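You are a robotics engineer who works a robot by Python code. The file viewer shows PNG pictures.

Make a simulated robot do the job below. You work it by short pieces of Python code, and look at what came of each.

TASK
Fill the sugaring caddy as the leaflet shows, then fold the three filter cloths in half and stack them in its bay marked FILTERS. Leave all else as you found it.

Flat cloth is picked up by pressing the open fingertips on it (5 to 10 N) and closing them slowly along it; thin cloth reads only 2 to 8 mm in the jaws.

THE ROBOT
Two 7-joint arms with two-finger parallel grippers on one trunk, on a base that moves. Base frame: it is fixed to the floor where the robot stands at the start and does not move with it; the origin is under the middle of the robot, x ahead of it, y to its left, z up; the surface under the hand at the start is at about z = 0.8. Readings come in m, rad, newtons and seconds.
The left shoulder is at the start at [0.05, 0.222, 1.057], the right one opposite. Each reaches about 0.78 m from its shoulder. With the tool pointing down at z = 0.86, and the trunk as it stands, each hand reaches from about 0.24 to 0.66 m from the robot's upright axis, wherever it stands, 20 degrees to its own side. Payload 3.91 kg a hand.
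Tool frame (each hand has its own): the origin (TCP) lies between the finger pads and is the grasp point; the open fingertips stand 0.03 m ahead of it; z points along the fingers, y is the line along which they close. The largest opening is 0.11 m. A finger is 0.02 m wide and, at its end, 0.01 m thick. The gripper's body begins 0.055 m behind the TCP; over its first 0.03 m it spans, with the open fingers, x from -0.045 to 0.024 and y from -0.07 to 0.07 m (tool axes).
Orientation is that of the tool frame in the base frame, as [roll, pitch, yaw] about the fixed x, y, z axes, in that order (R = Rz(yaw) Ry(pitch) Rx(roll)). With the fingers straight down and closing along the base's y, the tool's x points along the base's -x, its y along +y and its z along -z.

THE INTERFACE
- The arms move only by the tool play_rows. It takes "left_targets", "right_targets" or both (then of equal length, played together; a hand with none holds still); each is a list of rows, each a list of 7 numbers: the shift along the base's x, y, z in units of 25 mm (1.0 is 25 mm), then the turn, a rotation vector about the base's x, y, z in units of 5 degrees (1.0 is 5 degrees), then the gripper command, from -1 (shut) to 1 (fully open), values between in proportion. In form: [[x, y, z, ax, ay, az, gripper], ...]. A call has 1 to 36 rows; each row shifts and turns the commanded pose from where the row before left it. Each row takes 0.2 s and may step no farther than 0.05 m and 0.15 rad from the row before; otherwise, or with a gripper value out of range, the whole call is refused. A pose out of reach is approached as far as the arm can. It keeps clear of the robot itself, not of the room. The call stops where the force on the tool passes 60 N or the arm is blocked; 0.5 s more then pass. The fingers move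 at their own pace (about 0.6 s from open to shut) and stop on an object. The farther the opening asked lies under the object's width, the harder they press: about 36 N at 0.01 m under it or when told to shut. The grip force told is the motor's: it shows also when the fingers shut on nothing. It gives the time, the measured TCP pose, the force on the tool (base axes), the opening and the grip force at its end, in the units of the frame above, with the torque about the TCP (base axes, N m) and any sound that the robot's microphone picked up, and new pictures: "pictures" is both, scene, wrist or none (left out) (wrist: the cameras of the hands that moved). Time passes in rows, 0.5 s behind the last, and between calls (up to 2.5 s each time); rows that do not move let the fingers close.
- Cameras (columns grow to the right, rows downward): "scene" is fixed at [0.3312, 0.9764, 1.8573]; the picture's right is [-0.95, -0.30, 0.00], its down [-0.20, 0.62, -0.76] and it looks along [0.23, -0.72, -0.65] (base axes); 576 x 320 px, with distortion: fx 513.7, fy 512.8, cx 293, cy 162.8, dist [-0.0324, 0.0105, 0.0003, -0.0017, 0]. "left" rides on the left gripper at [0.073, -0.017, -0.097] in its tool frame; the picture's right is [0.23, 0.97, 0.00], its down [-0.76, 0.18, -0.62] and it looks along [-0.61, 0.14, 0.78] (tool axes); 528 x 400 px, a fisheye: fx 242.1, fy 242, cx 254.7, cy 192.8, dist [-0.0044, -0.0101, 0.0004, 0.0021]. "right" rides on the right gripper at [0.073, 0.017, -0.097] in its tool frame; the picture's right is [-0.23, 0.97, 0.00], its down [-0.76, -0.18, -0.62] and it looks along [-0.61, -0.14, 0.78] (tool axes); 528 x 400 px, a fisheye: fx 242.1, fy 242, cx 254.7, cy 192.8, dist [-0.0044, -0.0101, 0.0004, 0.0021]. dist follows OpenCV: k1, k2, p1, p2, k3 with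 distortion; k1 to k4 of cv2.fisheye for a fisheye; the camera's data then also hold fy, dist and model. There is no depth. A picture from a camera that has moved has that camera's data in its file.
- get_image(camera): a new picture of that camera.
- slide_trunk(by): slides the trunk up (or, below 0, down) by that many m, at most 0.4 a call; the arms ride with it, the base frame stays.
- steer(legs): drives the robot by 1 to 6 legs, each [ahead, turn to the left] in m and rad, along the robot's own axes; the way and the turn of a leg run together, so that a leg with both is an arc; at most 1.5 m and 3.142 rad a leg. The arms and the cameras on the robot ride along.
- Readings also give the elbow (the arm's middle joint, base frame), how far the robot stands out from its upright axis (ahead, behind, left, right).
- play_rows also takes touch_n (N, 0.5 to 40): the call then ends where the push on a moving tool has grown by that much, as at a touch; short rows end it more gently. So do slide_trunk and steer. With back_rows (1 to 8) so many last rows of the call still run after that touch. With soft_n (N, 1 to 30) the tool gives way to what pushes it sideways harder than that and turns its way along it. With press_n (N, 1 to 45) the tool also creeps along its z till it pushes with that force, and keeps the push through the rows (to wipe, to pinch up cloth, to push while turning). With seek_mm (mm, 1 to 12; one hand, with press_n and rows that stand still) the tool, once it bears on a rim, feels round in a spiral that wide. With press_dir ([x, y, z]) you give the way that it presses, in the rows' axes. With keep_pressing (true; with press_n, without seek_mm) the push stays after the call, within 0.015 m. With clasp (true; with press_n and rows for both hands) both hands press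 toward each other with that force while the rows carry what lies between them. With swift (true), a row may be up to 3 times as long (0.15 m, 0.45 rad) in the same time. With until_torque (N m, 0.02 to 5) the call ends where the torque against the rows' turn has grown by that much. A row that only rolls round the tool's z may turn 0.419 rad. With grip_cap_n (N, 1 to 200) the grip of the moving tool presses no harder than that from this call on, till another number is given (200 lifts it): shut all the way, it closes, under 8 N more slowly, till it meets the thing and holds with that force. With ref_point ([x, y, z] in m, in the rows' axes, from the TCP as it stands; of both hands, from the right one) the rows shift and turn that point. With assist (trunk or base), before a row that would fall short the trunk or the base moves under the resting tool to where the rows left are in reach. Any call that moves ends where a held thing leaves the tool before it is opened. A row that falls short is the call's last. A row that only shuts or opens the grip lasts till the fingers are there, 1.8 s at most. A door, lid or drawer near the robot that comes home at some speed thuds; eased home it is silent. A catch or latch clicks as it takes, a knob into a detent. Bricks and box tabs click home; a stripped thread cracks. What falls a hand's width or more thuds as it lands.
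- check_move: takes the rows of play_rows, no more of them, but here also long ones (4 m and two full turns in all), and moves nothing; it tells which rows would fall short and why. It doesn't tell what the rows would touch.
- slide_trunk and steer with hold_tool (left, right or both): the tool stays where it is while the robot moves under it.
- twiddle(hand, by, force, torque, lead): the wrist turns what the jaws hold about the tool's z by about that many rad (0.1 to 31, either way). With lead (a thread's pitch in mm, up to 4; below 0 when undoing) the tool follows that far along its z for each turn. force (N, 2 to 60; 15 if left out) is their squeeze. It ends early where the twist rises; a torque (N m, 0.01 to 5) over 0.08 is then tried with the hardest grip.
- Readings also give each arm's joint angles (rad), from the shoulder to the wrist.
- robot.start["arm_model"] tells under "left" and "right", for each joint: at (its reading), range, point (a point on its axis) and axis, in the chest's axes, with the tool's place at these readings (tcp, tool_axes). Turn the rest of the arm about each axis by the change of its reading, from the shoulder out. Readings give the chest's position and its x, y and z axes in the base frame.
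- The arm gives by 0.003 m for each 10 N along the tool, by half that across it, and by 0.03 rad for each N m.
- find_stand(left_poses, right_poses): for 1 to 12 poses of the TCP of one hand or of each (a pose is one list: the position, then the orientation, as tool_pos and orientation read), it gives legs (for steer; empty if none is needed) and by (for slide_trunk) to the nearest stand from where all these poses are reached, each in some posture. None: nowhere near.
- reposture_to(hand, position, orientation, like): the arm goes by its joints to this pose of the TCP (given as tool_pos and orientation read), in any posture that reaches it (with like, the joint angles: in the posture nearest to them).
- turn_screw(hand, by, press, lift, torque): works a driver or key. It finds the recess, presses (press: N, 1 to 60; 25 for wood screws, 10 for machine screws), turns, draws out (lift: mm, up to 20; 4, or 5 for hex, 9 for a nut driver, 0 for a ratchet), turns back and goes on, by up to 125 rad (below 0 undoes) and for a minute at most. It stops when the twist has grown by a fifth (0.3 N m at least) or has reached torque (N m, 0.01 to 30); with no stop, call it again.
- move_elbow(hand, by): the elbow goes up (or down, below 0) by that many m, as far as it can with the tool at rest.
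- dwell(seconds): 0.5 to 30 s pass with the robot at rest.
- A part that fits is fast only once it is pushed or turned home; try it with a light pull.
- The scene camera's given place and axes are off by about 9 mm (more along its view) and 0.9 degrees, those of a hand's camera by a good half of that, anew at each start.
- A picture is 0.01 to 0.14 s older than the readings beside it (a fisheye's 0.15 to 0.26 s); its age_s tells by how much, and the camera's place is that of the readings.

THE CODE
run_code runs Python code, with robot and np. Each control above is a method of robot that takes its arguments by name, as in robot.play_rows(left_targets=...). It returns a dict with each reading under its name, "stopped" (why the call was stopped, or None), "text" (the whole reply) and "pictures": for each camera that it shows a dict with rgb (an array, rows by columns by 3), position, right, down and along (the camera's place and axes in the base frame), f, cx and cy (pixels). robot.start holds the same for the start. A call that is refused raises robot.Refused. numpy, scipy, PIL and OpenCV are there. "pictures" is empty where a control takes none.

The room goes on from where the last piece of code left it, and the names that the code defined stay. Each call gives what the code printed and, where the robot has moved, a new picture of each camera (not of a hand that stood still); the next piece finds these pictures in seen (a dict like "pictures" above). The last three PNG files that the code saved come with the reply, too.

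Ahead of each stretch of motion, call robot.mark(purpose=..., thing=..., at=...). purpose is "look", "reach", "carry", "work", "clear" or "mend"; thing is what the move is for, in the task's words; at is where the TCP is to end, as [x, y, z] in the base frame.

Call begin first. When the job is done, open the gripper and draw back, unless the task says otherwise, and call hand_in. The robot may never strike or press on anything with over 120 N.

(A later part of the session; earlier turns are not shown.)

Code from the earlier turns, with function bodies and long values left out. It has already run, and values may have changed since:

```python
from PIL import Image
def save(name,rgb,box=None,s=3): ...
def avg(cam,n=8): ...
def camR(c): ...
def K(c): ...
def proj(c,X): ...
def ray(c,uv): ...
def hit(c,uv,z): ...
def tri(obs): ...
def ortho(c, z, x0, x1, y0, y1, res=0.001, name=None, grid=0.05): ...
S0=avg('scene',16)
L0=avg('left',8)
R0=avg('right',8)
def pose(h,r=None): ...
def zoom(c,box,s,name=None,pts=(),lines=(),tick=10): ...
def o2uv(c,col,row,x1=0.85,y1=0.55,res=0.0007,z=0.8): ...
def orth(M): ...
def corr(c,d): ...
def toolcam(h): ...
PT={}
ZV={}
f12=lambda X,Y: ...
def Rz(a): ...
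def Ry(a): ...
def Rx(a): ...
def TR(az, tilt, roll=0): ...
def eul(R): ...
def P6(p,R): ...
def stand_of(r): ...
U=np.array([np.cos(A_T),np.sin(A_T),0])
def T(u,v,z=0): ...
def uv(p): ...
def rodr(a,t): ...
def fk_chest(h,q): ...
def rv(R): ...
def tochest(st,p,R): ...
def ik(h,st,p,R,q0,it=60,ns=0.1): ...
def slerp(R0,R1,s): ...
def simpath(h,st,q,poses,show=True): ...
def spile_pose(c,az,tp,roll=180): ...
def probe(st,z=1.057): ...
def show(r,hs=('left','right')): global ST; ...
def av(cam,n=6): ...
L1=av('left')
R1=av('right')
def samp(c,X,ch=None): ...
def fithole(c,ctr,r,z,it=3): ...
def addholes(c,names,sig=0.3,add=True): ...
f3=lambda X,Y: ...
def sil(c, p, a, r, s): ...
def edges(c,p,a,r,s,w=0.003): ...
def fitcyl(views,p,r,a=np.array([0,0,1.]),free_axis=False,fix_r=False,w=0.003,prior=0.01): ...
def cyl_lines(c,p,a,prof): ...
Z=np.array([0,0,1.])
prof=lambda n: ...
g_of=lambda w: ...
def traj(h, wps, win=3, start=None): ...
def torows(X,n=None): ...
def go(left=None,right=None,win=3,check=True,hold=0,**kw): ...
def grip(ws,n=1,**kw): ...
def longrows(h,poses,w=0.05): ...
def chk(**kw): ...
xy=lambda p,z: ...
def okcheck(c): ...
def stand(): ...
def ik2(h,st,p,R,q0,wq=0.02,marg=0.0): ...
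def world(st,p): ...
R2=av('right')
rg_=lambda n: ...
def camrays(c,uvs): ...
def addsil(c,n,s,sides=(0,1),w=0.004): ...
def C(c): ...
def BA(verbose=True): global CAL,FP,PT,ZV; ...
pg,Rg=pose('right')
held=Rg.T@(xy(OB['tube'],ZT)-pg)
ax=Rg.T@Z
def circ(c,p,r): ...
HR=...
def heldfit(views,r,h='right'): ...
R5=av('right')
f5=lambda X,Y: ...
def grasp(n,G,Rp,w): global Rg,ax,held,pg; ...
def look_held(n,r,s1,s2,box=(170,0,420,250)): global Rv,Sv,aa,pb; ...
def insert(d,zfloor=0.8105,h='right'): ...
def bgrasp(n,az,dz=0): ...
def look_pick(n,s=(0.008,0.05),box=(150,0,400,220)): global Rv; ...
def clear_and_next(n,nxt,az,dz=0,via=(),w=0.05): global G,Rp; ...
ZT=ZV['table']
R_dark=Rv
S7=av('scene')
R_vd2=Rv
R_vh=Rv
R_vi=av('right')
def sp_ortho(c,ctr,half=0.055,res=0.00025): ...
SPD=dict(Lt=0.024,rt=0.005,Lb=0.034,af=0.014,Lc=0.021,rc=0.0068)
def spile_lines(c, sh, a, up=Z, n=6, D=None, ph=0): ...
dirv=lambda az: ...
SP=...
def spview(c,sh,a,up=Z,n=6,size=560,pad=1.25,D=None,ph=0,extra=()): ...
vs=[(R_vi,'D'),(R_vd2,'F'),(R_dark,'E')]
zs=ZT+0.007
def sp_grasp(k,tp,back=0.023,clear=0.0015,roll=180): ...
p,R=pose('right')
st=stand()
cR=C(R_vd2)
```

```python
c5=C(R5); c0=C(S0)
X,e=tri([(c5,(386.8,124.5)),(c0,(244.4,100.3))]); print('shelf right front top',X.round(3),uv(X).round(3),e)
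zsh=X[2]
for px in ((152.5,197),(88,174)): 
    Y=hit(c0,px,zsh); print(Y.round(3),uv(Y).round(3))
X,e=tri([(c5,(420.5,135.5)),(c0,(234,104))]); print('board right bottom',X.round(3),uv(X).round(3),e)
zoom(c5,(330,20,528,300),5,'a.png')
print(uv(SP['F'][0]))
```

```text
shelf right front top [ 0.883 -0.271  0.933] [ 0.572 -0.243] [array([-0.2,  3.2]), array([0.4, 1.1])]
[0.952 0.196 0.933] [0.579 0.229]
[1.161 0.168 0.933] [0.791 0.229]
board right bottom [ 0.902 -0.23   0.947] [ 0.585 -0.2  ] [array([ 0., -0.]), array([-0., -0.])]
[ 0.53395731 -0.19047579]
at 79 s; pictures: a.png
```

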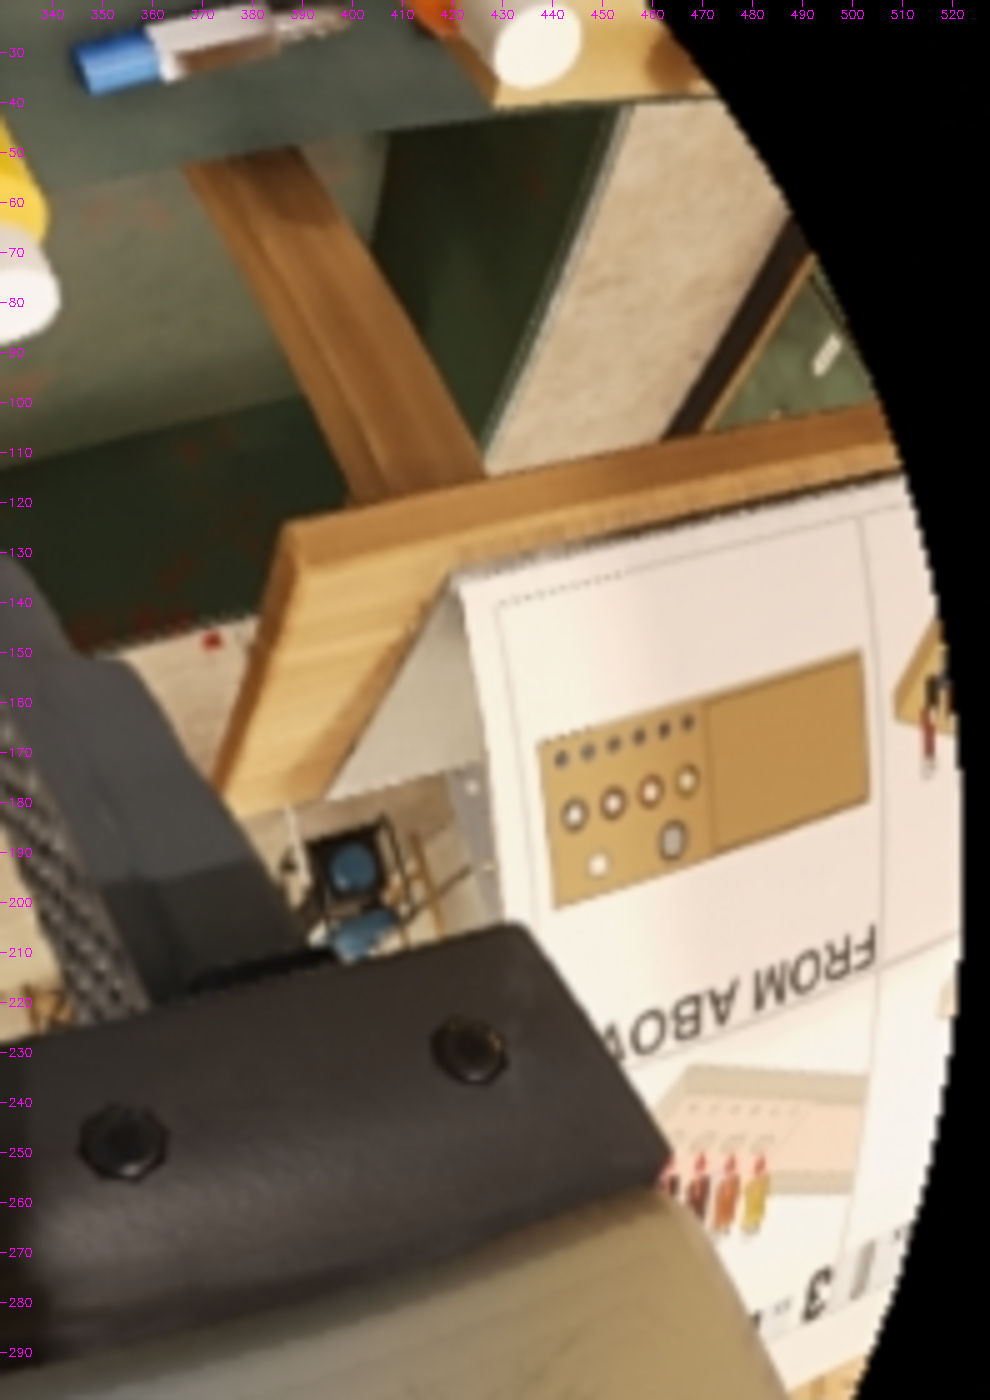

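```python
c5=C(R5)
for px in ((400,119),(410,117),(426,114),(367,52),(389,49)):
    r_=ray(c5,px); print(px,[(uv(c5['position']+r_*t).round(3).tolist(),round((c5['position']+r_*t)[2],3)) for t in [ (u_-uv(c5['position'])[0])/(r_@U) for u_ in (0.58,0.61)]])
p,R=pose('right')
Rd=TR(-2.5,35); tipc=np.array([0.8775,-0.2325,ZT+0.008]); Gd=tipc-0.03*Rd[:,2]; Ge=Gd+0.095*dirv(177.5)
chk(right=[(p-0.06*R[:,2],R),(Gd-0.09*Rd[:,2],Rd),(Gd,Rd),(Ge,Rd)])
robot.mark(purpose='clear',thing='very dark bottle',at=(p-0.06*R[:,2]).tolist())
grip({'right':0.046})
robot.mark(purpose='reach',thing='spile under the leaflet shelf',at=Gd.tolist())
go(right=[(p-0.06*R[:,2],R,0.046,0.022),([0.765,-0.21,0.93],Rd,0.03,0.03),(Gd-0.075*Rd[:,2],Rd,0.012,0.03),(Gd-0.03*Rd[:,2],Rd,0.012,0.02)],win=2.5)
Rv=av('right'); Sv=av('scene')
Image.fromarray(np.hstack([spview(Rv,SP['F'][0],dirv(SP['F'][1]),size=800,pad=1.6),zoom(Sv,(200,70,300,170),8)])).save('a.png')
```

```text
(400, 119) [([0.58, -0.219], np.float64(0.923)), ([0.61, -0.207], np.float64(0.908))]
(410, 117) [([0.58, -0.205], np.float64(0.923)), ([0.61, -0.192], np.float64(0.908))]
(426, 114) [([0.58, -0.182], np.float64(0.924)), ([0.61, -0.165], np.float64(0.909))]
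(367, 52) [([0.58, -0.216], np.float64(0.807)), ([0.61, -0.204], np.float64(0.778))]
(389, 49) [([0.58, -0.181], np.float64(0.809)), ([0.61, -0.165], np.float64(0.781))]
every row is in reach
t 79.4 stopped: None | base [0.1554, 0.0095, 0.344] chest [0.152, 0.0124, 1.0587]
right [0.7607, -0.1056, 0.8822] [-179.8   35.1  173.1] F [-0.6, -0.7, 1.0] M [0.0, 0.22, 0.32] w 0.0456 gf 0.1 q [1.098, 0.942, -1.028, 1.829, -2.379, 1.566, -1.953] elb [0.514, -0.339, 0.982]
>> ["right joints allow a turn about the tool's z of: [5.411, -1.222]"]
t 82.5 stopped: None | base [0.1554, 0.0095, 0.344] chest [0.152, 0.0124, 1.0587]
right [0.8432, -0.2311, 0.856] [-179.9   35.   177.5] F [-2.2, -1.4, 0.5] M [-0.1, -0.02, 0.41] w 0.0125 gf 0.0 q [1.04, 1.093, -0.97, 1.447, -2.21, 1.182, -2.423] elb [0.488, -0.3759, 0.992]
>> ["right joints allow a turn about the tool's z of: [5.934, -0.524]"]
  n 14 right err mm [ 0.1 -0.1 -0.6] deg [-0.08 -0.   -0.05]
at 83 s; pictures: scene, right, a.png
```

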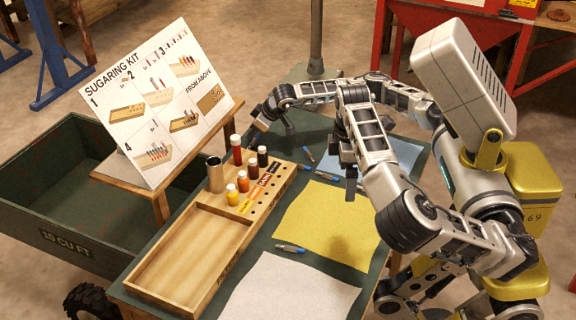

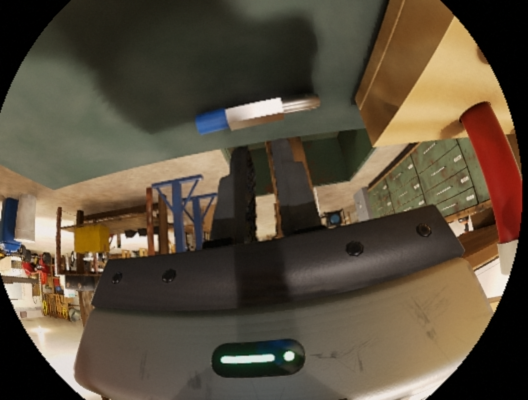

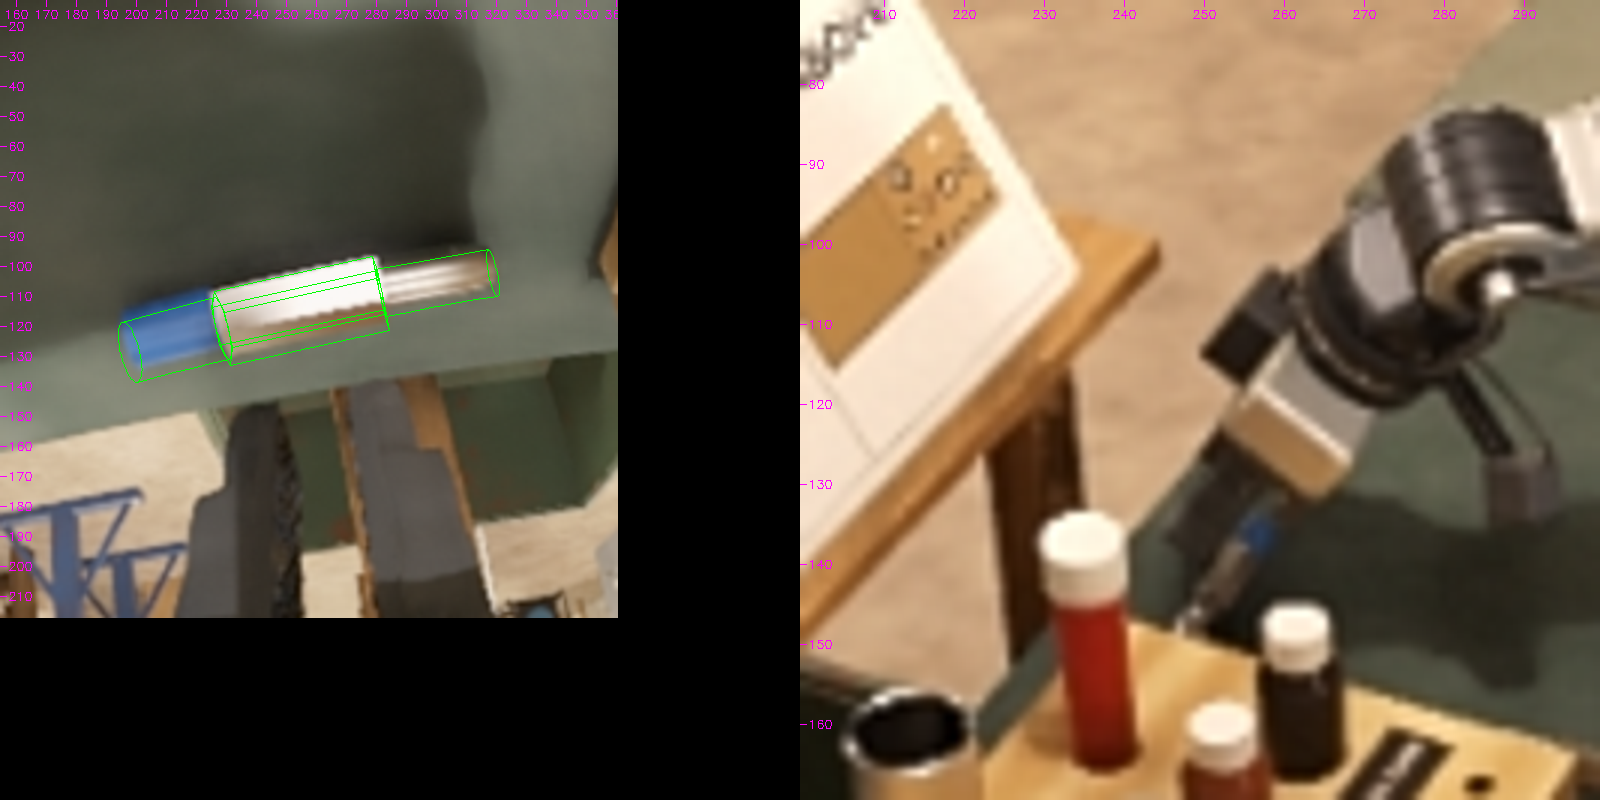

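```python
R_F=Rv
p,R=pose('right'); tgt=Gd+[-0.001,0.0,0.003]
d=(tgt-p)/0.025; g=g_of(0.012)
rows=[list(d/6)+[0,0,0,g]]*6+[[0,0,-0.1,0,0,0,g]]*4+[[0,0,0.07,0,0,0,g]]
r=show(robot.play_rows(right_targets=rows,touch_n=5,back_rows=1),['right'])
p,R=pose('right'); low=p+R@np.array([0.0095,0,0.03]); print('low corner',low.round(4))
```

```text
t 85.2 stopped: stopped in row 11 (right hand): the force on the tool changed by as much as was asked; the commanded pose now lies on the row's line, as far along as the tool got | base [0.1554, 0.0095, 0.344] chest [0.1518, 0.0125, 1.0587]
right [0.8595, -0.2315, 0.8301] [-179.9   35.1  177.5] F [-1.5, -1.8, 2.7] M [0.07, -0.05, 0.33] w 0.0125 gf 0.2 q [1.025, 1.033, -0.988, 1.335, -2.231, 1.108, -2.456] elb [0.496, -0.363, 0.981]
>> ["right joints allow a turn about the tool's z of: [5.934, -0.524]", "stopped in row 11 (right hand): the force on the tool changed by as much as was asked; the commanded pose now lies on the row's line, as far along as the tool got"]
low corner [ 0.869  -0.232   0.8001]
at 85 s; pictures: scene, right
```

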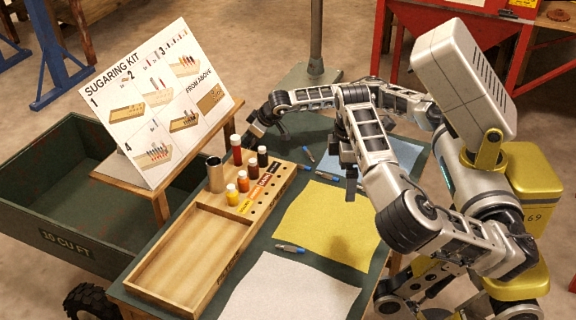

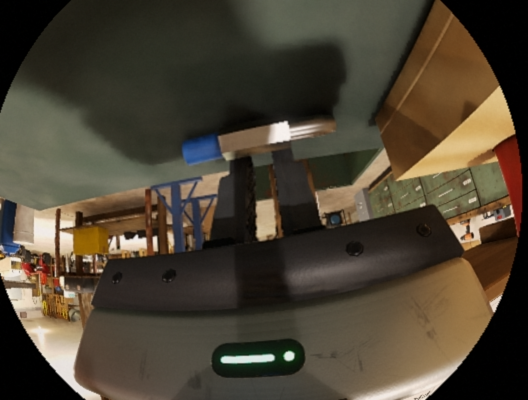

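```python
ZT=0.7997; zs=ZT+0.007
p,R=pose('right'); pe=p+0.095*dirv(177.5)+[0,0,0.0012]
robot.mark(purpose='work',thing='spile under the leaflet shelf (slide it nearer)',at=pe.tolist())
go(right=[(p+0.006*dirv(177.5)+[0,0,0.0012],R,0.012,0.008),(pe,R,0.012,0.014)],win=2.5)
Rv=av('right',3); R_F2=Rv
p,R=pose('right'); low=p+R@np.array([0.0095,0,0.03]); print(low)
SP['F']=(np.array([low[0]-0.0124,-0.2105,zs]),87.5)
Image.fromarray(spview(Rv,SP['F'][0],dirv(SP['F'][1]),size=900,pad=1.3)).save('a.png')
```

```text
t 87.7 stopped: None | base [0.1554, 0.0095, 0.344] chest [0.1519, 0.0125, 1.0588]
right [0.7651, -0.2274, 0.8313] [-179.9   35.2  177.5] F [1.1, -1.2, 2.4] M [0.29, 0.17, 0.23] w 0.0125 gf 0.0 q [0.873, 1.297, -0.99, 1.819, -2.265, 1.141, -2.157] elb [0.445, -0.418, 1.005]
>> ["right joints allow a turn about the tool's z of: [5.934, -0.873]"]
  n 10 right err mm [ 0.5 -0.   0. ] deg [-0.   -0.06  0.  ]
[ 0.77460827 -0.22786258  0.80130619]
at 88 s; pictures: scene, right, a.png
```

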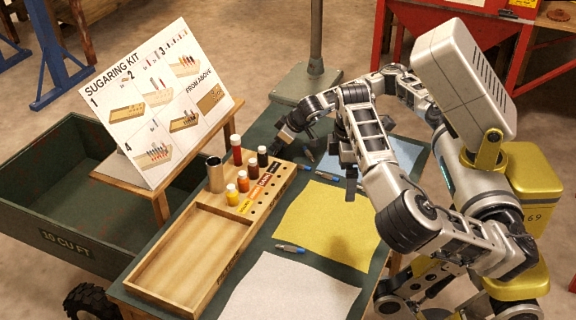

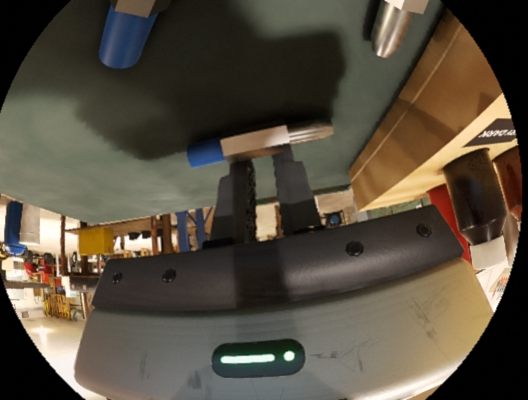

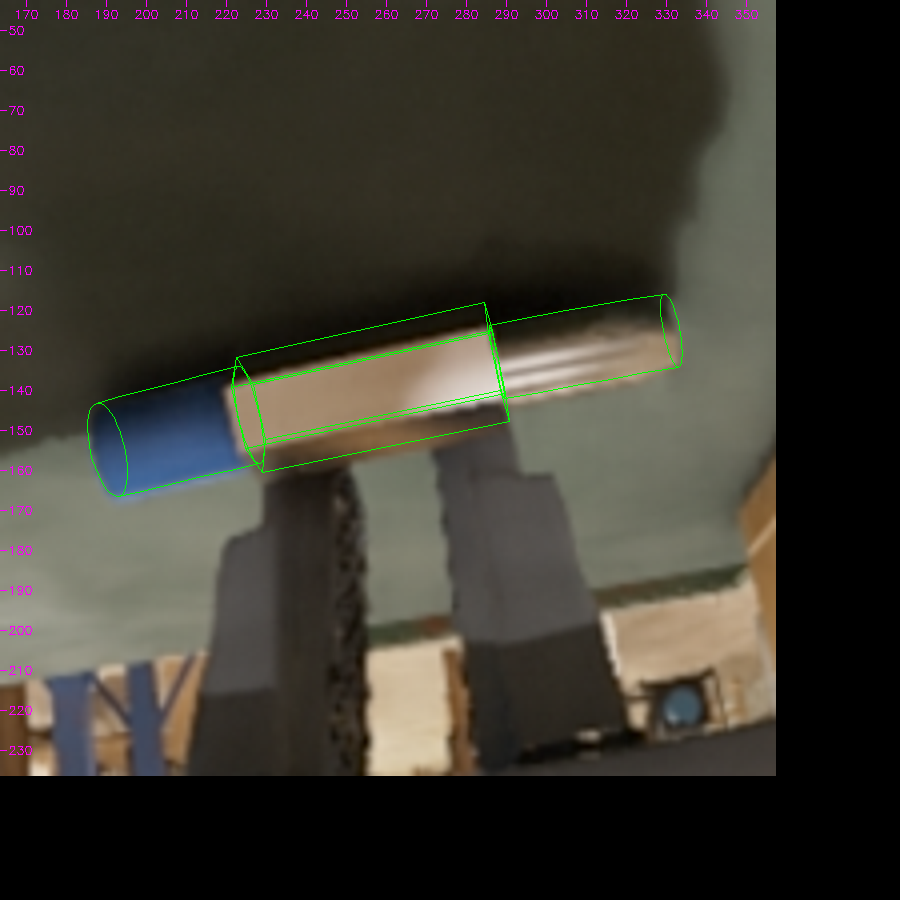

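```python
SP['F']=(SP['F'][0]+[0.001,0,0],87.5)
G,Rp=sp_grasp('F',35); p,R=pose('right'); print(G)
robot.mark(purpose='reach',thing='spile 1 of 6',at=G.tolist())
go(right=[(p+[0.005,0,0.004],R,0.012,0.008),(p+[-0.005,0,0.05],R,0.016,0.025),(G-0.075*Rp[:,2],Rp,0.034),(G-0.04*Rp[:,2],Rp,0.034,0.02)],win=2)
Rv=av('right'); Sv=av('scene')
Image.fromarray(np.hstack([spview(Rv,SP['F'][0],dirv(SP['F'][1]),size=800,n=n) for n in(0,6)])).save('a.png')
g=dict(C(R_F2)); g['rgb']=255*(np.clip(g['rgb'],0,255)/255)**0.6
Image.fromarray(np.hstack([zoom(g,(85,0,185,80),8),zoom(g,(350,0,450,80),8)])).save('b.png')
```

```text
[ 0.76170658 -0.24489442  0.83122354]
t 92.4 stopped: None | base [0.1554, 0.0095, 0.344] chest [0.152, 0.0124, 1.0587]
right [0.7604, -0.2675, 0.8629] [-180.   -35.    87.7] F [-0.1, 0.7, 0.6] M [-0.23, -0.2, 0.11] w 0.0346 gf 0.1 q [0.927, 1.169, -0.71, 1.084, -1.3, 1.56, -1.367] elb [0.469, -0.396, 0.994]
>> ["right joints allow a turn about the tool's z of: [4.363, -1.571]"]
  n 22 right err mm [-0.3  0.3 -1.1] deg [ 0.01 -0.02  0.21]
at 92 s; pictures: scene, right, a.png, b.png
```

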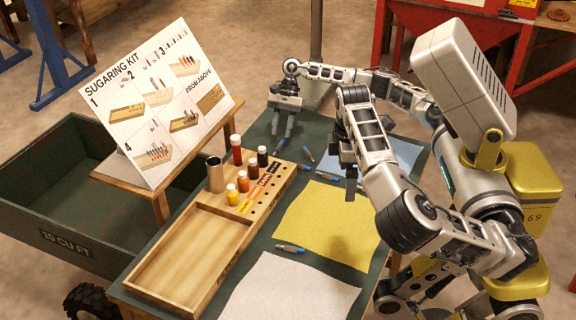

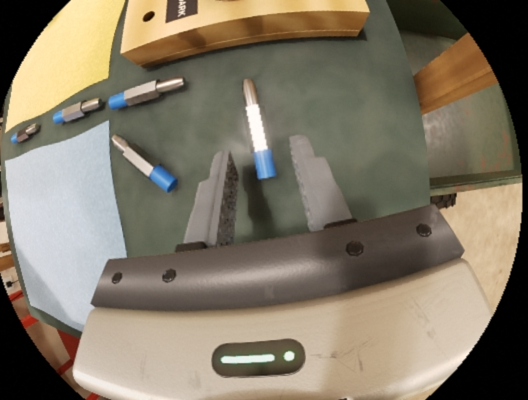

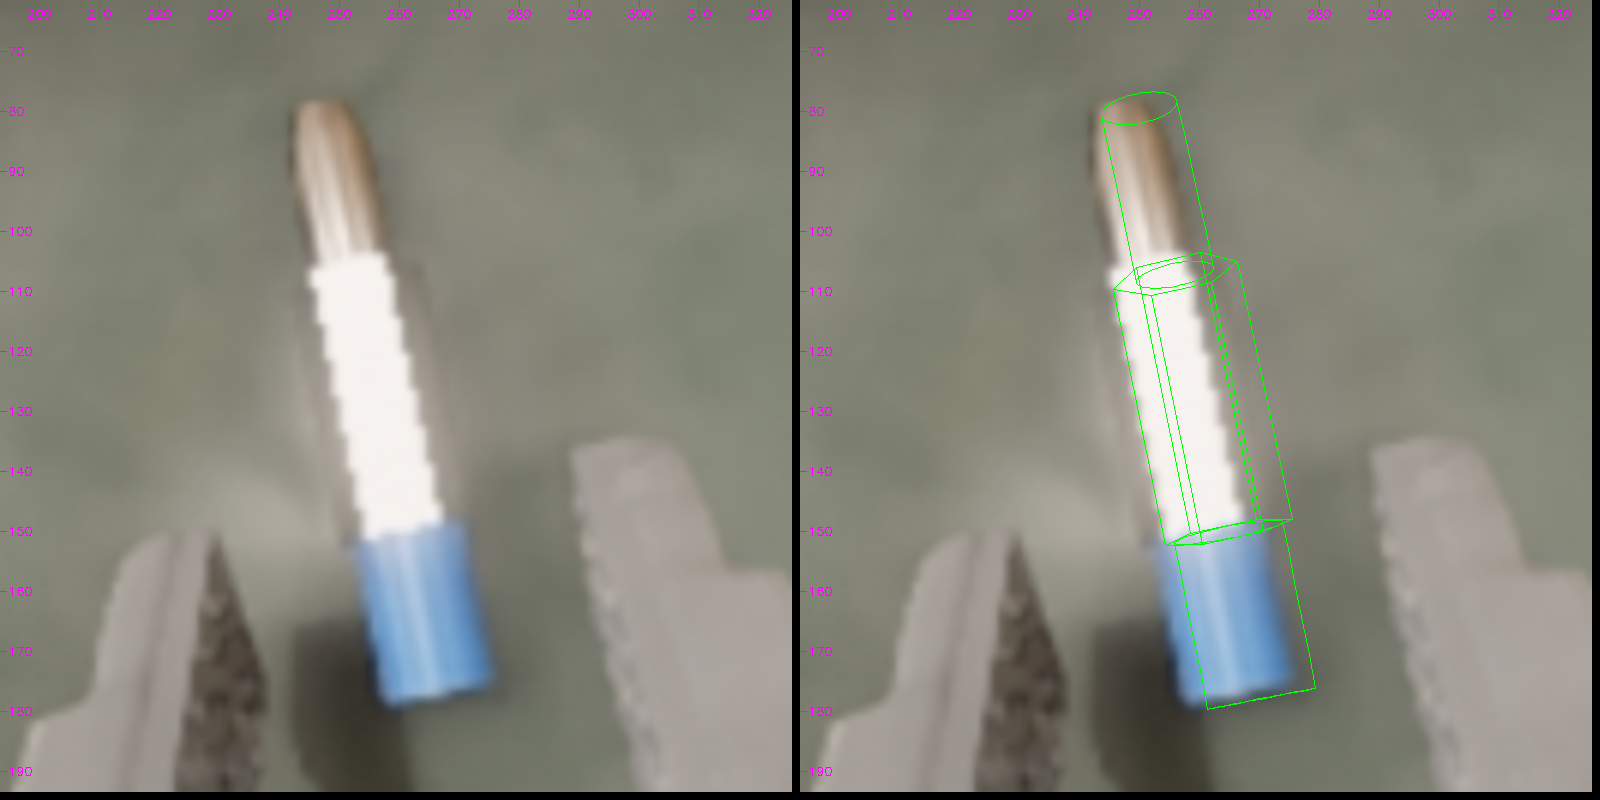

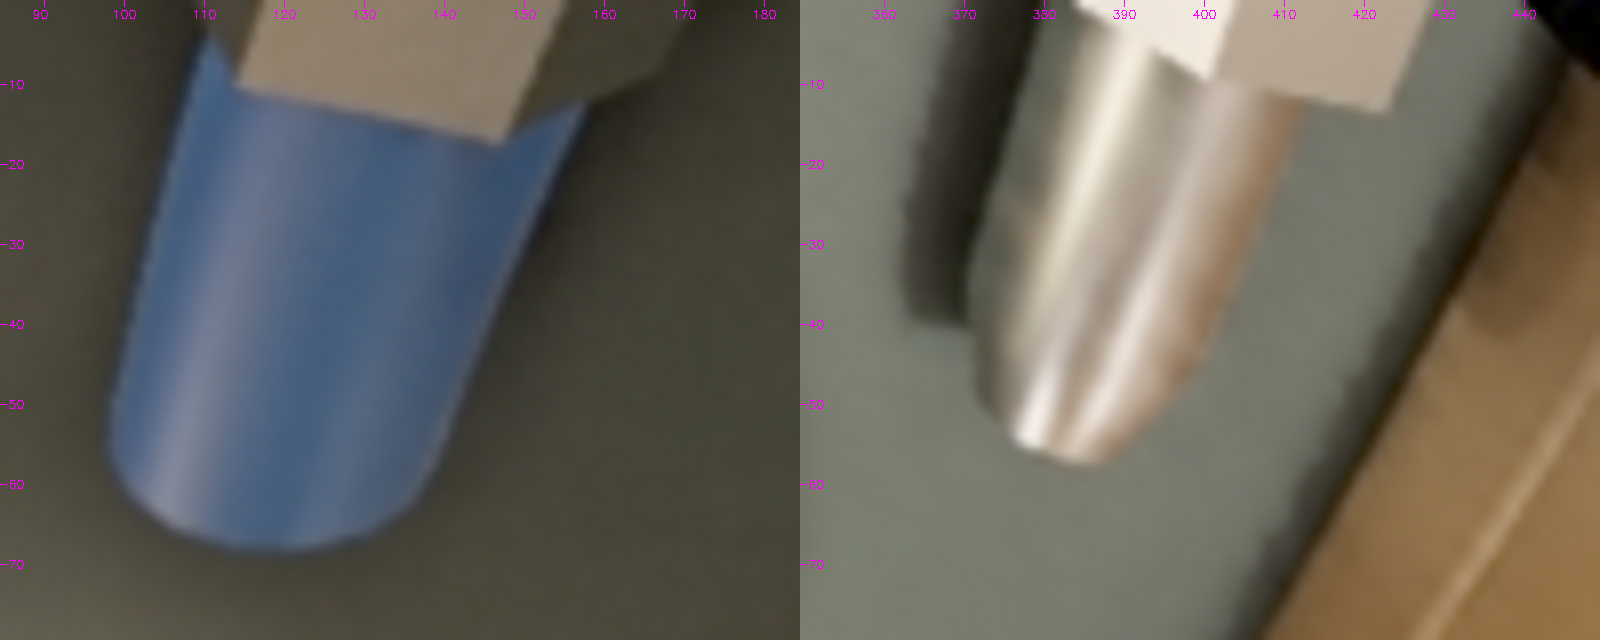

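```python
SPD=dict(Lt=0.024,rt=0.005,Lb=0.034,af=0.0156,Lc=0.020,rc=0.0068); zs=ZT+0.0078
for k in SP: SP[k]=(xy(SP[k][0],zs),SP[k][1])
def sp_grasp(k,tp,back=0.0225,clear=0.0012,roll=180):
    sh,az=SP[k]; a=dirv(az); R=TR(az,tp,roll); t=np.radians(tp)
    e=0.0078-clear; c=xy(sh,ZT)-a*back
    low=c-a*(min(e/np.tan(t),0.019)-e*np.tan(t))/2+Z*clear
    tipc=low+0.0095*(np.cos(t)*a+np.sin(t)*Z)
    return tipc-0.03*R[:,2],R
def sp_from_px(c,k,tip_px,end_px):
    cc=C(c); t=hit(cc,tip_px,zs); e=hit(cc,end_px,zs); a=t-e; L=np.linalg.norm(a); a/=L
    sh=(t+e)/2+a*(0.039-0.024); az=np.degrees(np.arctan2(a[1],a[0])); print(k,'len %.1f'%(L*1000),'shift',((sh-SP[k][0])*1000).round(1),'daz %.1f'%(az-SP[k][1])); SP[k]=(sh,az)
R_Fp=Rv
sp_from_px(Rv,'F',(246.8,79.3),(266.3,176.8))
G,Rp=sp_grasp('F',35)
go(right=[(G,Rp,0.03,0.012)],win=2)
def sp_close(k,h='right'):
    global held,ax,pg,Rg,sh_t,a_t,up_t
    grip({h:0.0}); pg,Rg=pose(h)
    sh,az=SP[k]; sh_t=Rg.T@(sh-pg); sh_t[1]=0; a_t=Rg.T@dirv(az); a_t[1]=0; a_t/=np.linalg.norm(a_t); up_t=np.cross(a_t,[0,1,0]); up_t*=np.sign(up_t@(Rg.T@Z))
    print('in hand',sh_t.round(4),a_t.round(3))
def sp_show(h='right',name='a.png',scene=True,hole=None):
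    global Rv,Sv
    Rv=av(h); p,R=pose(h); cc=C(Rv); ex=[circ(cc,PT[k],0.006) for k in HR if k[0]=='s'] if hole else []
    ims=[spview(Rv,p+R@sh_t,R@a_t,R@up_t,size=800,n=n,pad=1.6 if hole else 1.25,extra=ex if n else ()) for n in((6,) if scene else (0,6))]
    if scene:
        Sv=av('scene',10); cs=C(Sv); ims.append(spview(Sv,p+R@sh_t,R@a_t,R@up_t,size=800,pad=1.8,extra=[circ(cs,PT[k],0.006) for k in HR if k[0]=='s']))
    Image.fromarray(np.hstack(ims)).save(name)
sp_close('F'); sp_show(scene=False)
```

```text
F len 78.1 shift [-2.4  0.5  0. ] daz -0.3
t 93.9 stopped: None | base [0.1554, 0.0095, 0.344] chest [0.152, 0.0124, 1.0587]
right [0.7591, -0.2448, 0.8308] [-180.   -35.    87.2] F [0.2, 1.4, 0.3] M [-0.06, -0.2, 0.07] w 0.0315 gf 0.1 q [0.853, 1.147, -0.723, 1.134, -1.3, 1.459, -1.34] elb [0.468, -0.393, 0.982]
>> ["right joints allow a turn about the tool's z of: [4.363, -1.571]"]
  n 6 right err mm [ 0.  -0.5 -0.1] deg [ 0.01 -0.02  0.01]
t 94.5 stopped: None | base [0.1554, 0.0095, 0.344] chest [0.152, 0.0124, 1.0587]
right [0.7589, -0.2446, 0.8305] [179.9 -35.   86.7] F [0.4, 1.5, -0.1] M [-0.08, -0.18, 0.04] w 0.0158 gf 36.1 q [0.848, 1.15, -0.721, 1.143, -1.3, 1.45, -1.332] elb [0.467, -0.394, 0.982]
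>> ["right joints allow a turn about the tool's z of: [4.363, -1.571]"]
in hand [0.0152 0.     0.0387] [0.819 0.    0.574]
at 95 s; pictures: scene, right, a.png
```

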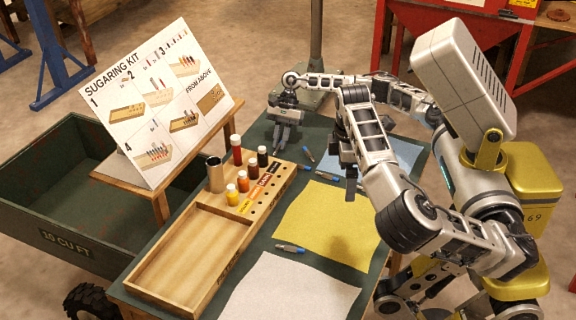

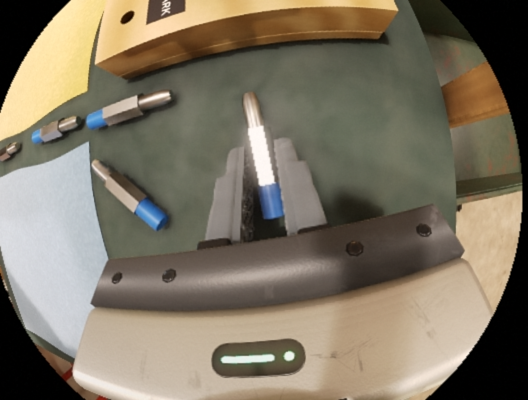

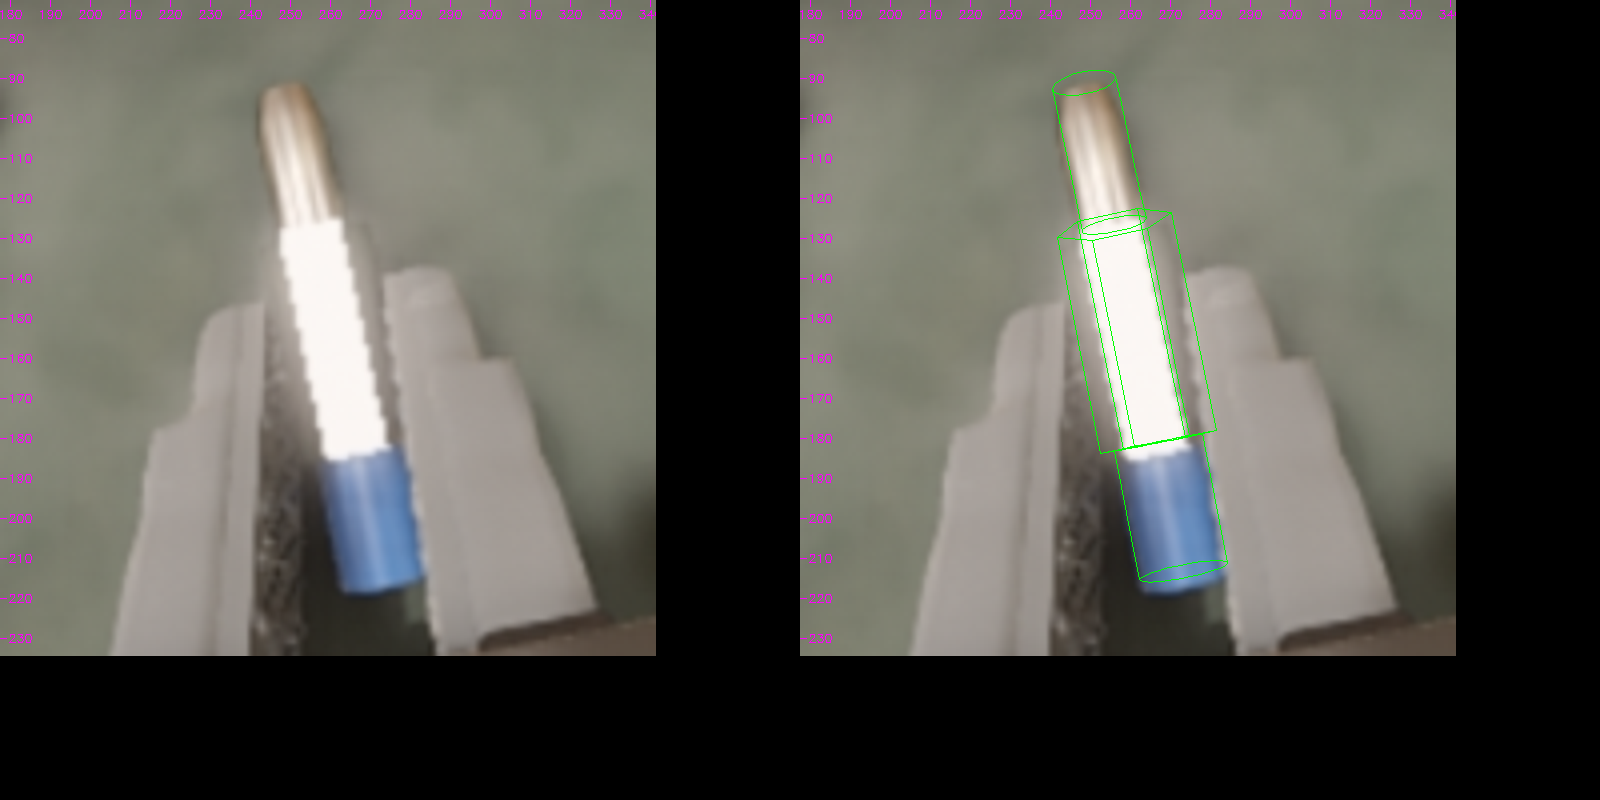

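```python
sh_t=sh_t-0.0015*a_t
BA(False); ZC=ZV['caddy']; print(ZC,[PT['s%d'%i].round(4) for i in range(1,7)])
def ins_pose(hole,az,above=0.008):
    ti=np.degrees(np.arctan2(a_t[0],a_t[2])); R=TR(az,ti,0); tip=sh_t+0.024*a_t
    return xy(PT[hole],ZC+above)-R@tip,R
Hh,Rh=ins_pose('s3',8); print(Hh,Rh@a_t)
robot.mark(purpose='carry',thing='spile 1 of 6',at=(Hh-[0,0,0.032]).tolist())
go(right=[(pg+[-0.005,-0.01,0.06],Rg,0,0.025),([0.68,-0.13,0.935],slerp(Rg,Rh,0.6),0),(Hh+[0,0,0.025],Rh,0),(Hh,Rh,0,0.014)],win=2.5)
sp_show(hole='s3')
```

```text
0.8382521649283585 [array([0.7275, 0.0883, 0.8382]), array([0.7219, 0.0493, 0.8383]), array([0.7172, 0.0096, 0.8381]), array([ 0.7114, -0.0294,  0.8383]), array([ 0.7061, -0.0687,  0.8384]), array([ 0.7007, -0.1081,  0.8382])]
[0.69440637 0.00637603 0.90341811] [-8.74048817e-17 -1.50449554e-17 -1.00000000e+00]
t 99.6 stopped: None | base [0.1554, 0.0095, 0.344] chest [0.152, 0.0124, 1.0587]
right [0.6948, 0.006, 0.9033] [-179.8   54.6 -171.9] F [-1.0, -1.4, 1.4] M [-0.2, 0.33, 0.39] w 0.0158 gf 36.3 q [1.143, 0.801, -1.251, 2.135, -2.765, 1.581, -1.759] elb [0.533, -0.301, 0.973]
>> ["right joints allow a turn about the tool's z of: [4.887, -2.094]"]
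  n 24 right err mm [ 0.4 -0.4 -0.1] deg [-0.17  0.37 -0.06]
at 100 s; pictures: scene, right, a.png
```

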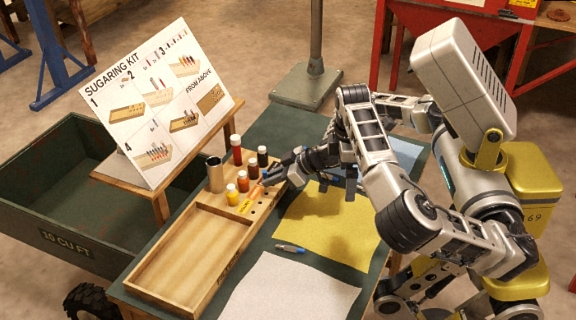

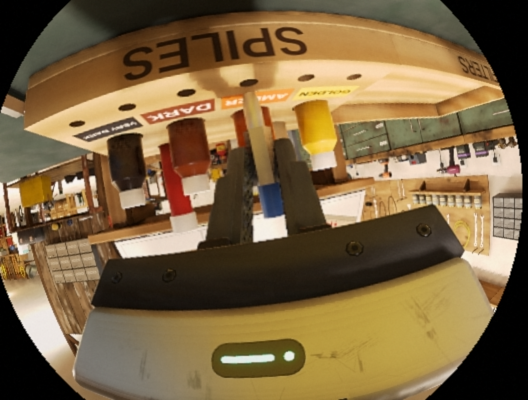

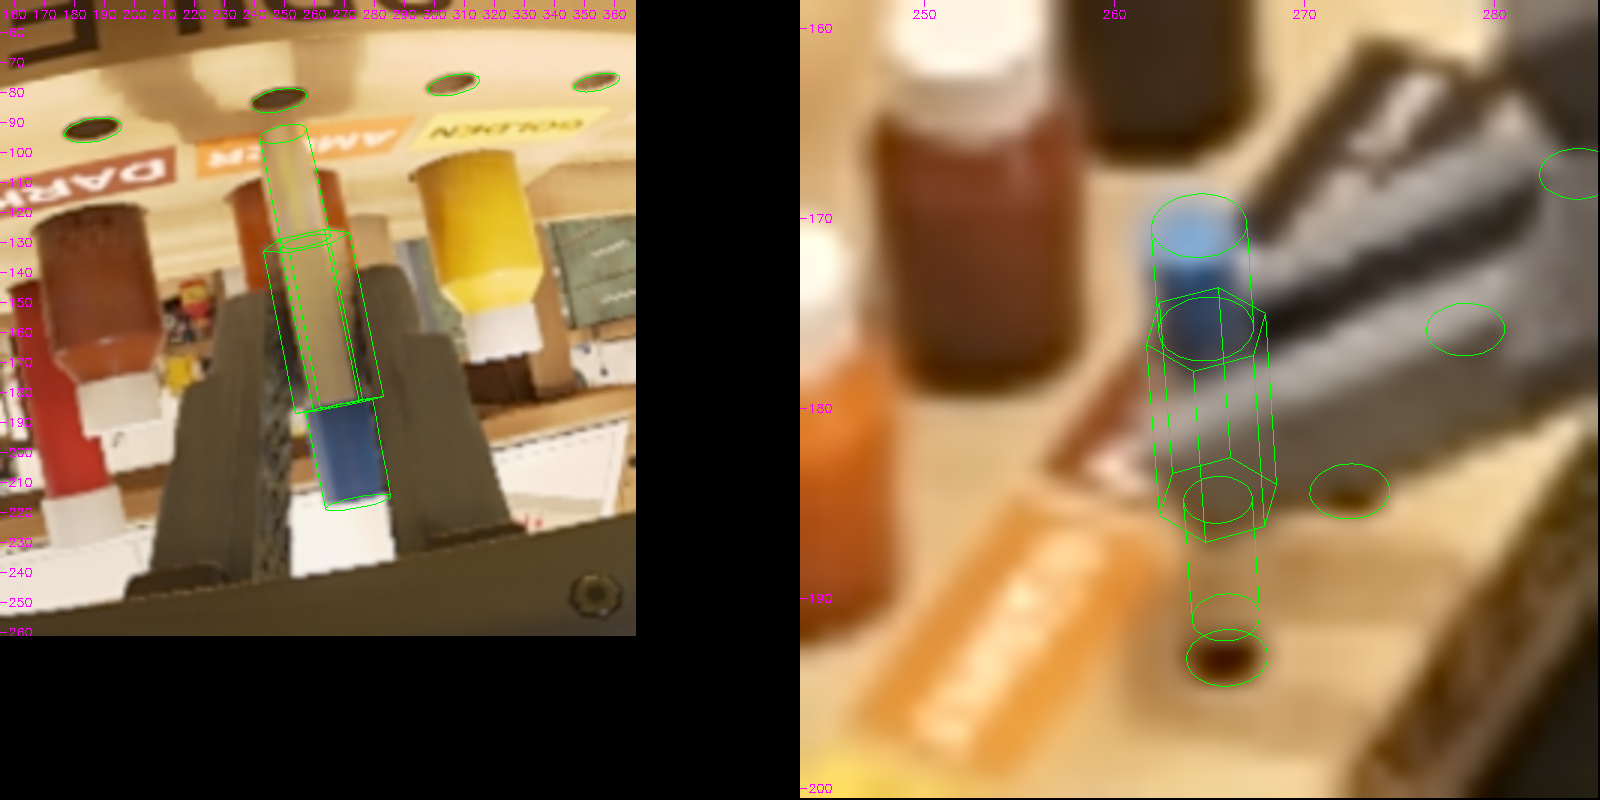

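```python
def sp_insert(hole,h='right',extra=(0,0)):
    p,R=pose(h); tip=p+R@(sh_t+0.024*a_t); d=xy(PT[hole]-tip,0)+xy(extra,0); print('corr',(d*1000).round(1))
    r=go(**{h:[(p+d-[0,0,0.005],R,0,0.006),(p+d-[0,0,tip[2]-ZC+0.028],R,0,0.004)]},win=1,touch_n=6)
    p2,R2_=pose(h); s=p2+R2_@sh_t; print('shoulder over top mm %.1f'%((s[2]-ZC)*1000),((s-PT[hole])*1000).round(1)); return s[2]-ZC
e=sp_insert('s3',extra=(-0.0003,0))
sp_show(hole='s3')
```

```text
corr [-0.3  0.6  0. ]
t 102.2 stopped: stopped in row 10 (right hand): the force on the tool changed by as much as was asked; the commanded pose now lies on the row's line, as far along as the tool got | base [0.1554, 0.0095, 0.344] chest [0.1518, 0.0124, 1.0587]
right [0.6931, 0.007, 0.8741] [-179.5   54.8 -171.5] F [-3.4, -1.1, 2.2] M [-0.04, 0.28, 0.35] w 0.0158 gf 35.8 q [1.091, 0.799, -1.297, 2.115, -2.843, 1.538, -1.723] elb [0.528, -0.302, 0.961]
>> ["right joints allow a turn about the tool's z of: [4.712, -2.094]", "stopped in row 10 (right hand): the force on the tool changed by as much as was asked; the commanded pose now lies on the row's line, as far along as the tool got"]
  n 10 right err mm [-1.4  0.4  6.5] deg [-0.14 -0.19  0.17]
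shoulder over top mm 2.6 [-1.4  0.5  2.7]
at 102 s; pictures: scene, right, a.png
```

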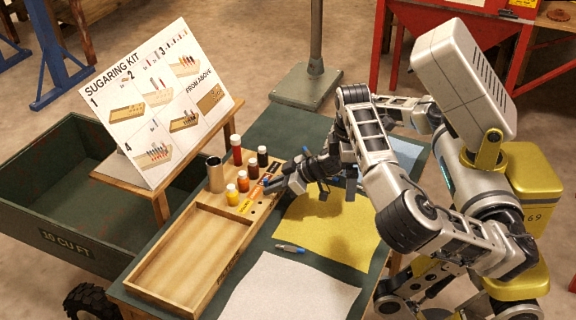

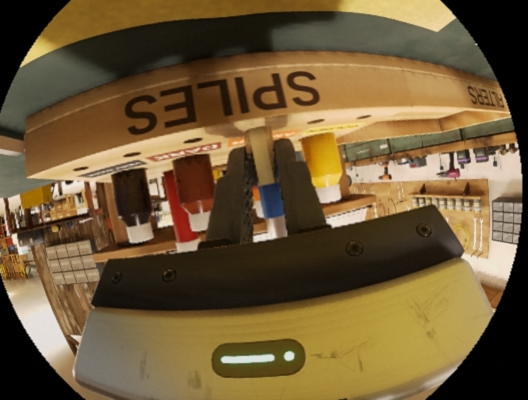

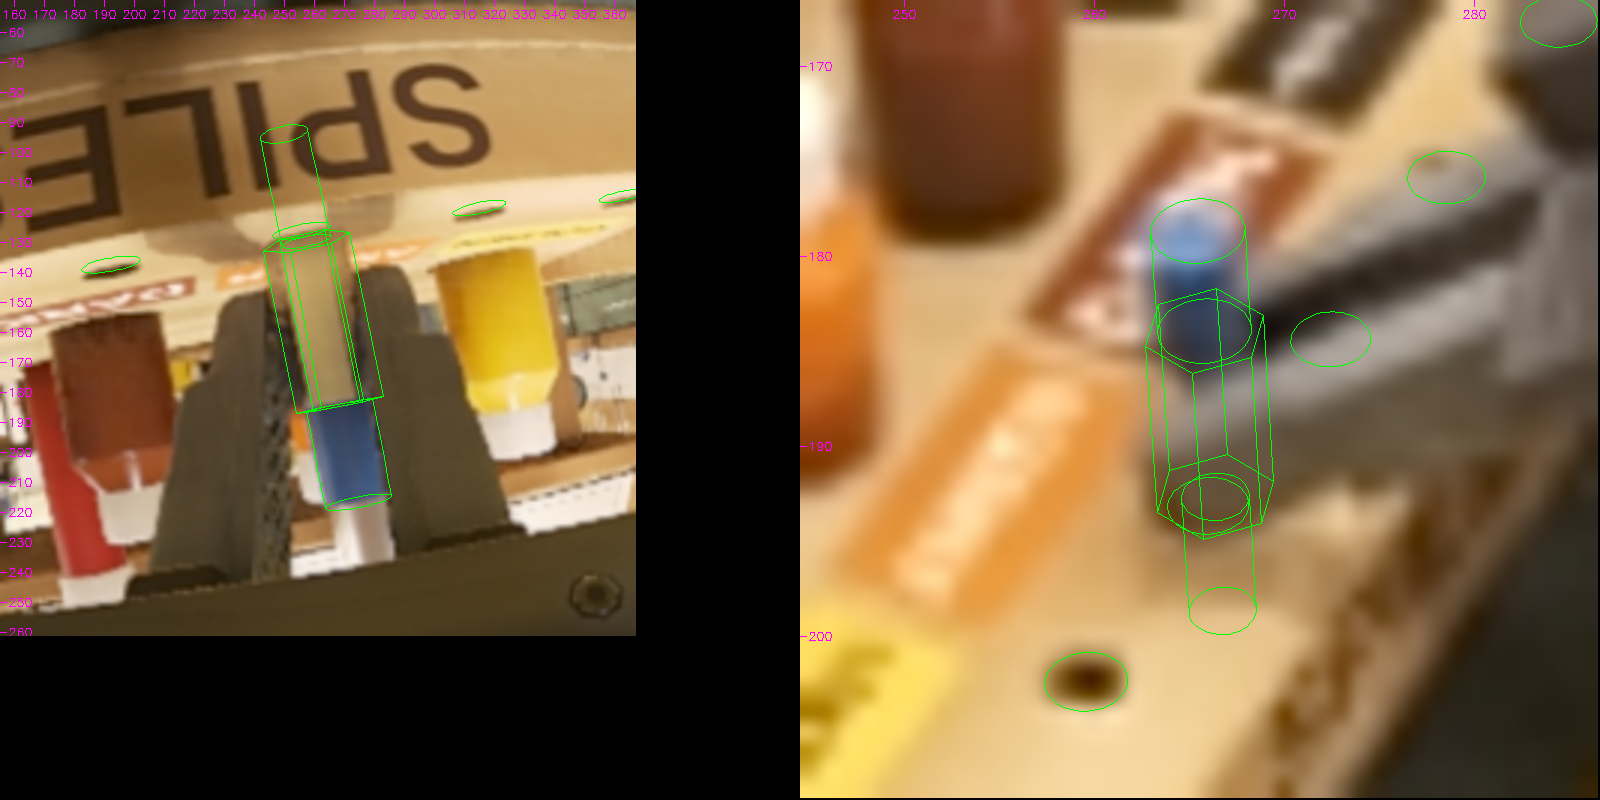

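```python
sp_from_px(R_Fp,'E',(113.5,136.5),(172.5,186))
def sp_next(k,tp,via,h='right',i=0,w=0.032):
    global G,Rp
    p,R=pose(h); G,Rp=sp_grasp(k,tp)
    wps=[(p-0.045*R[:,2],R,0.027,0.02)]+via+[(G-0.07*Rp[:,2],Rp,w),(G-0.04*Rp[:,2],Rp,w,0.02)]
    c=chk(**{h:[(x[0],x[1]) for x in wps]+[(G,Rp)]})
    if not okcheck(c): return
    robot.mark(purpose='clear',thing='spile %d of 6'%(i-1),at=wps[0][0].tolist())
    grip({h:0.027})
    robot.mark(purpose='reach',thing='spile %d of 6'%i,at=G.tolist())
    go(**{h:wps},win=2.5)
    sp_look(k,h)
def sp_look(k,h='right'):
    global Rv
    Rv=av(h); Image.fromarray(np.hstack([spview(Rv,SP[k][0],dirv(SP[k][1]),size=800,n=n) for n in(0,6)])).save('a.png')
p,R=pose('right'); G,Rp=sp_grasp('E',32)
sp_next('E',32,[(np.array([0.655,-0.13,0.93]),slerp(R,Rp,0.5),0.03)],i=2)
```

```text
E len 79.2 shift [-1.7  2.   0. ] daz 0.2
every row is in reach
t 102.7 stopped: None | base [0.1554, 0.0095, 0.344] chest [0.152, 0.0124, 1.0587]
right [0.6947, 0.0073, 0.8737] [-179.5   54.8 -171.5] F [-1.7, -0.8, 0.7] M [-0.03, 0.21, 0.3] w 0.0269 gf 0.0 q [1.091, 0.798, -1.297, 2.11, -2.843, 1.534, -1.724] elb [0.528, -0.301, 0.961]
>> ["right joints allow a turn about the tool's z of: [4.712, -2.094]"]
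t 107.1 stopped: None | base [0.1554, 0.0095, 0.344] chest [0.152, 0.0124, 1.0587]
right [0.6826, -0.254, 0.8655] [-180.   -31.7  130.8] F [-0.4, 0.8, 0.9] M [0.0, -0.24, 0.09] w 0.0328 gf 0.1 q [0.984, 1.192, -0.833, 1.251, -1.293, 1.869, -1.864] elb [0.469, -0.399, 1.001]
>> ["right joints allow a turn about the tool's z of: [4.887, -1.047]"]
  n 20 right err mm [-0.5 -1.   0.2] deg [-0.23 -0.22  0.08]
at 107 s; pictures: scene, right, a.png
```

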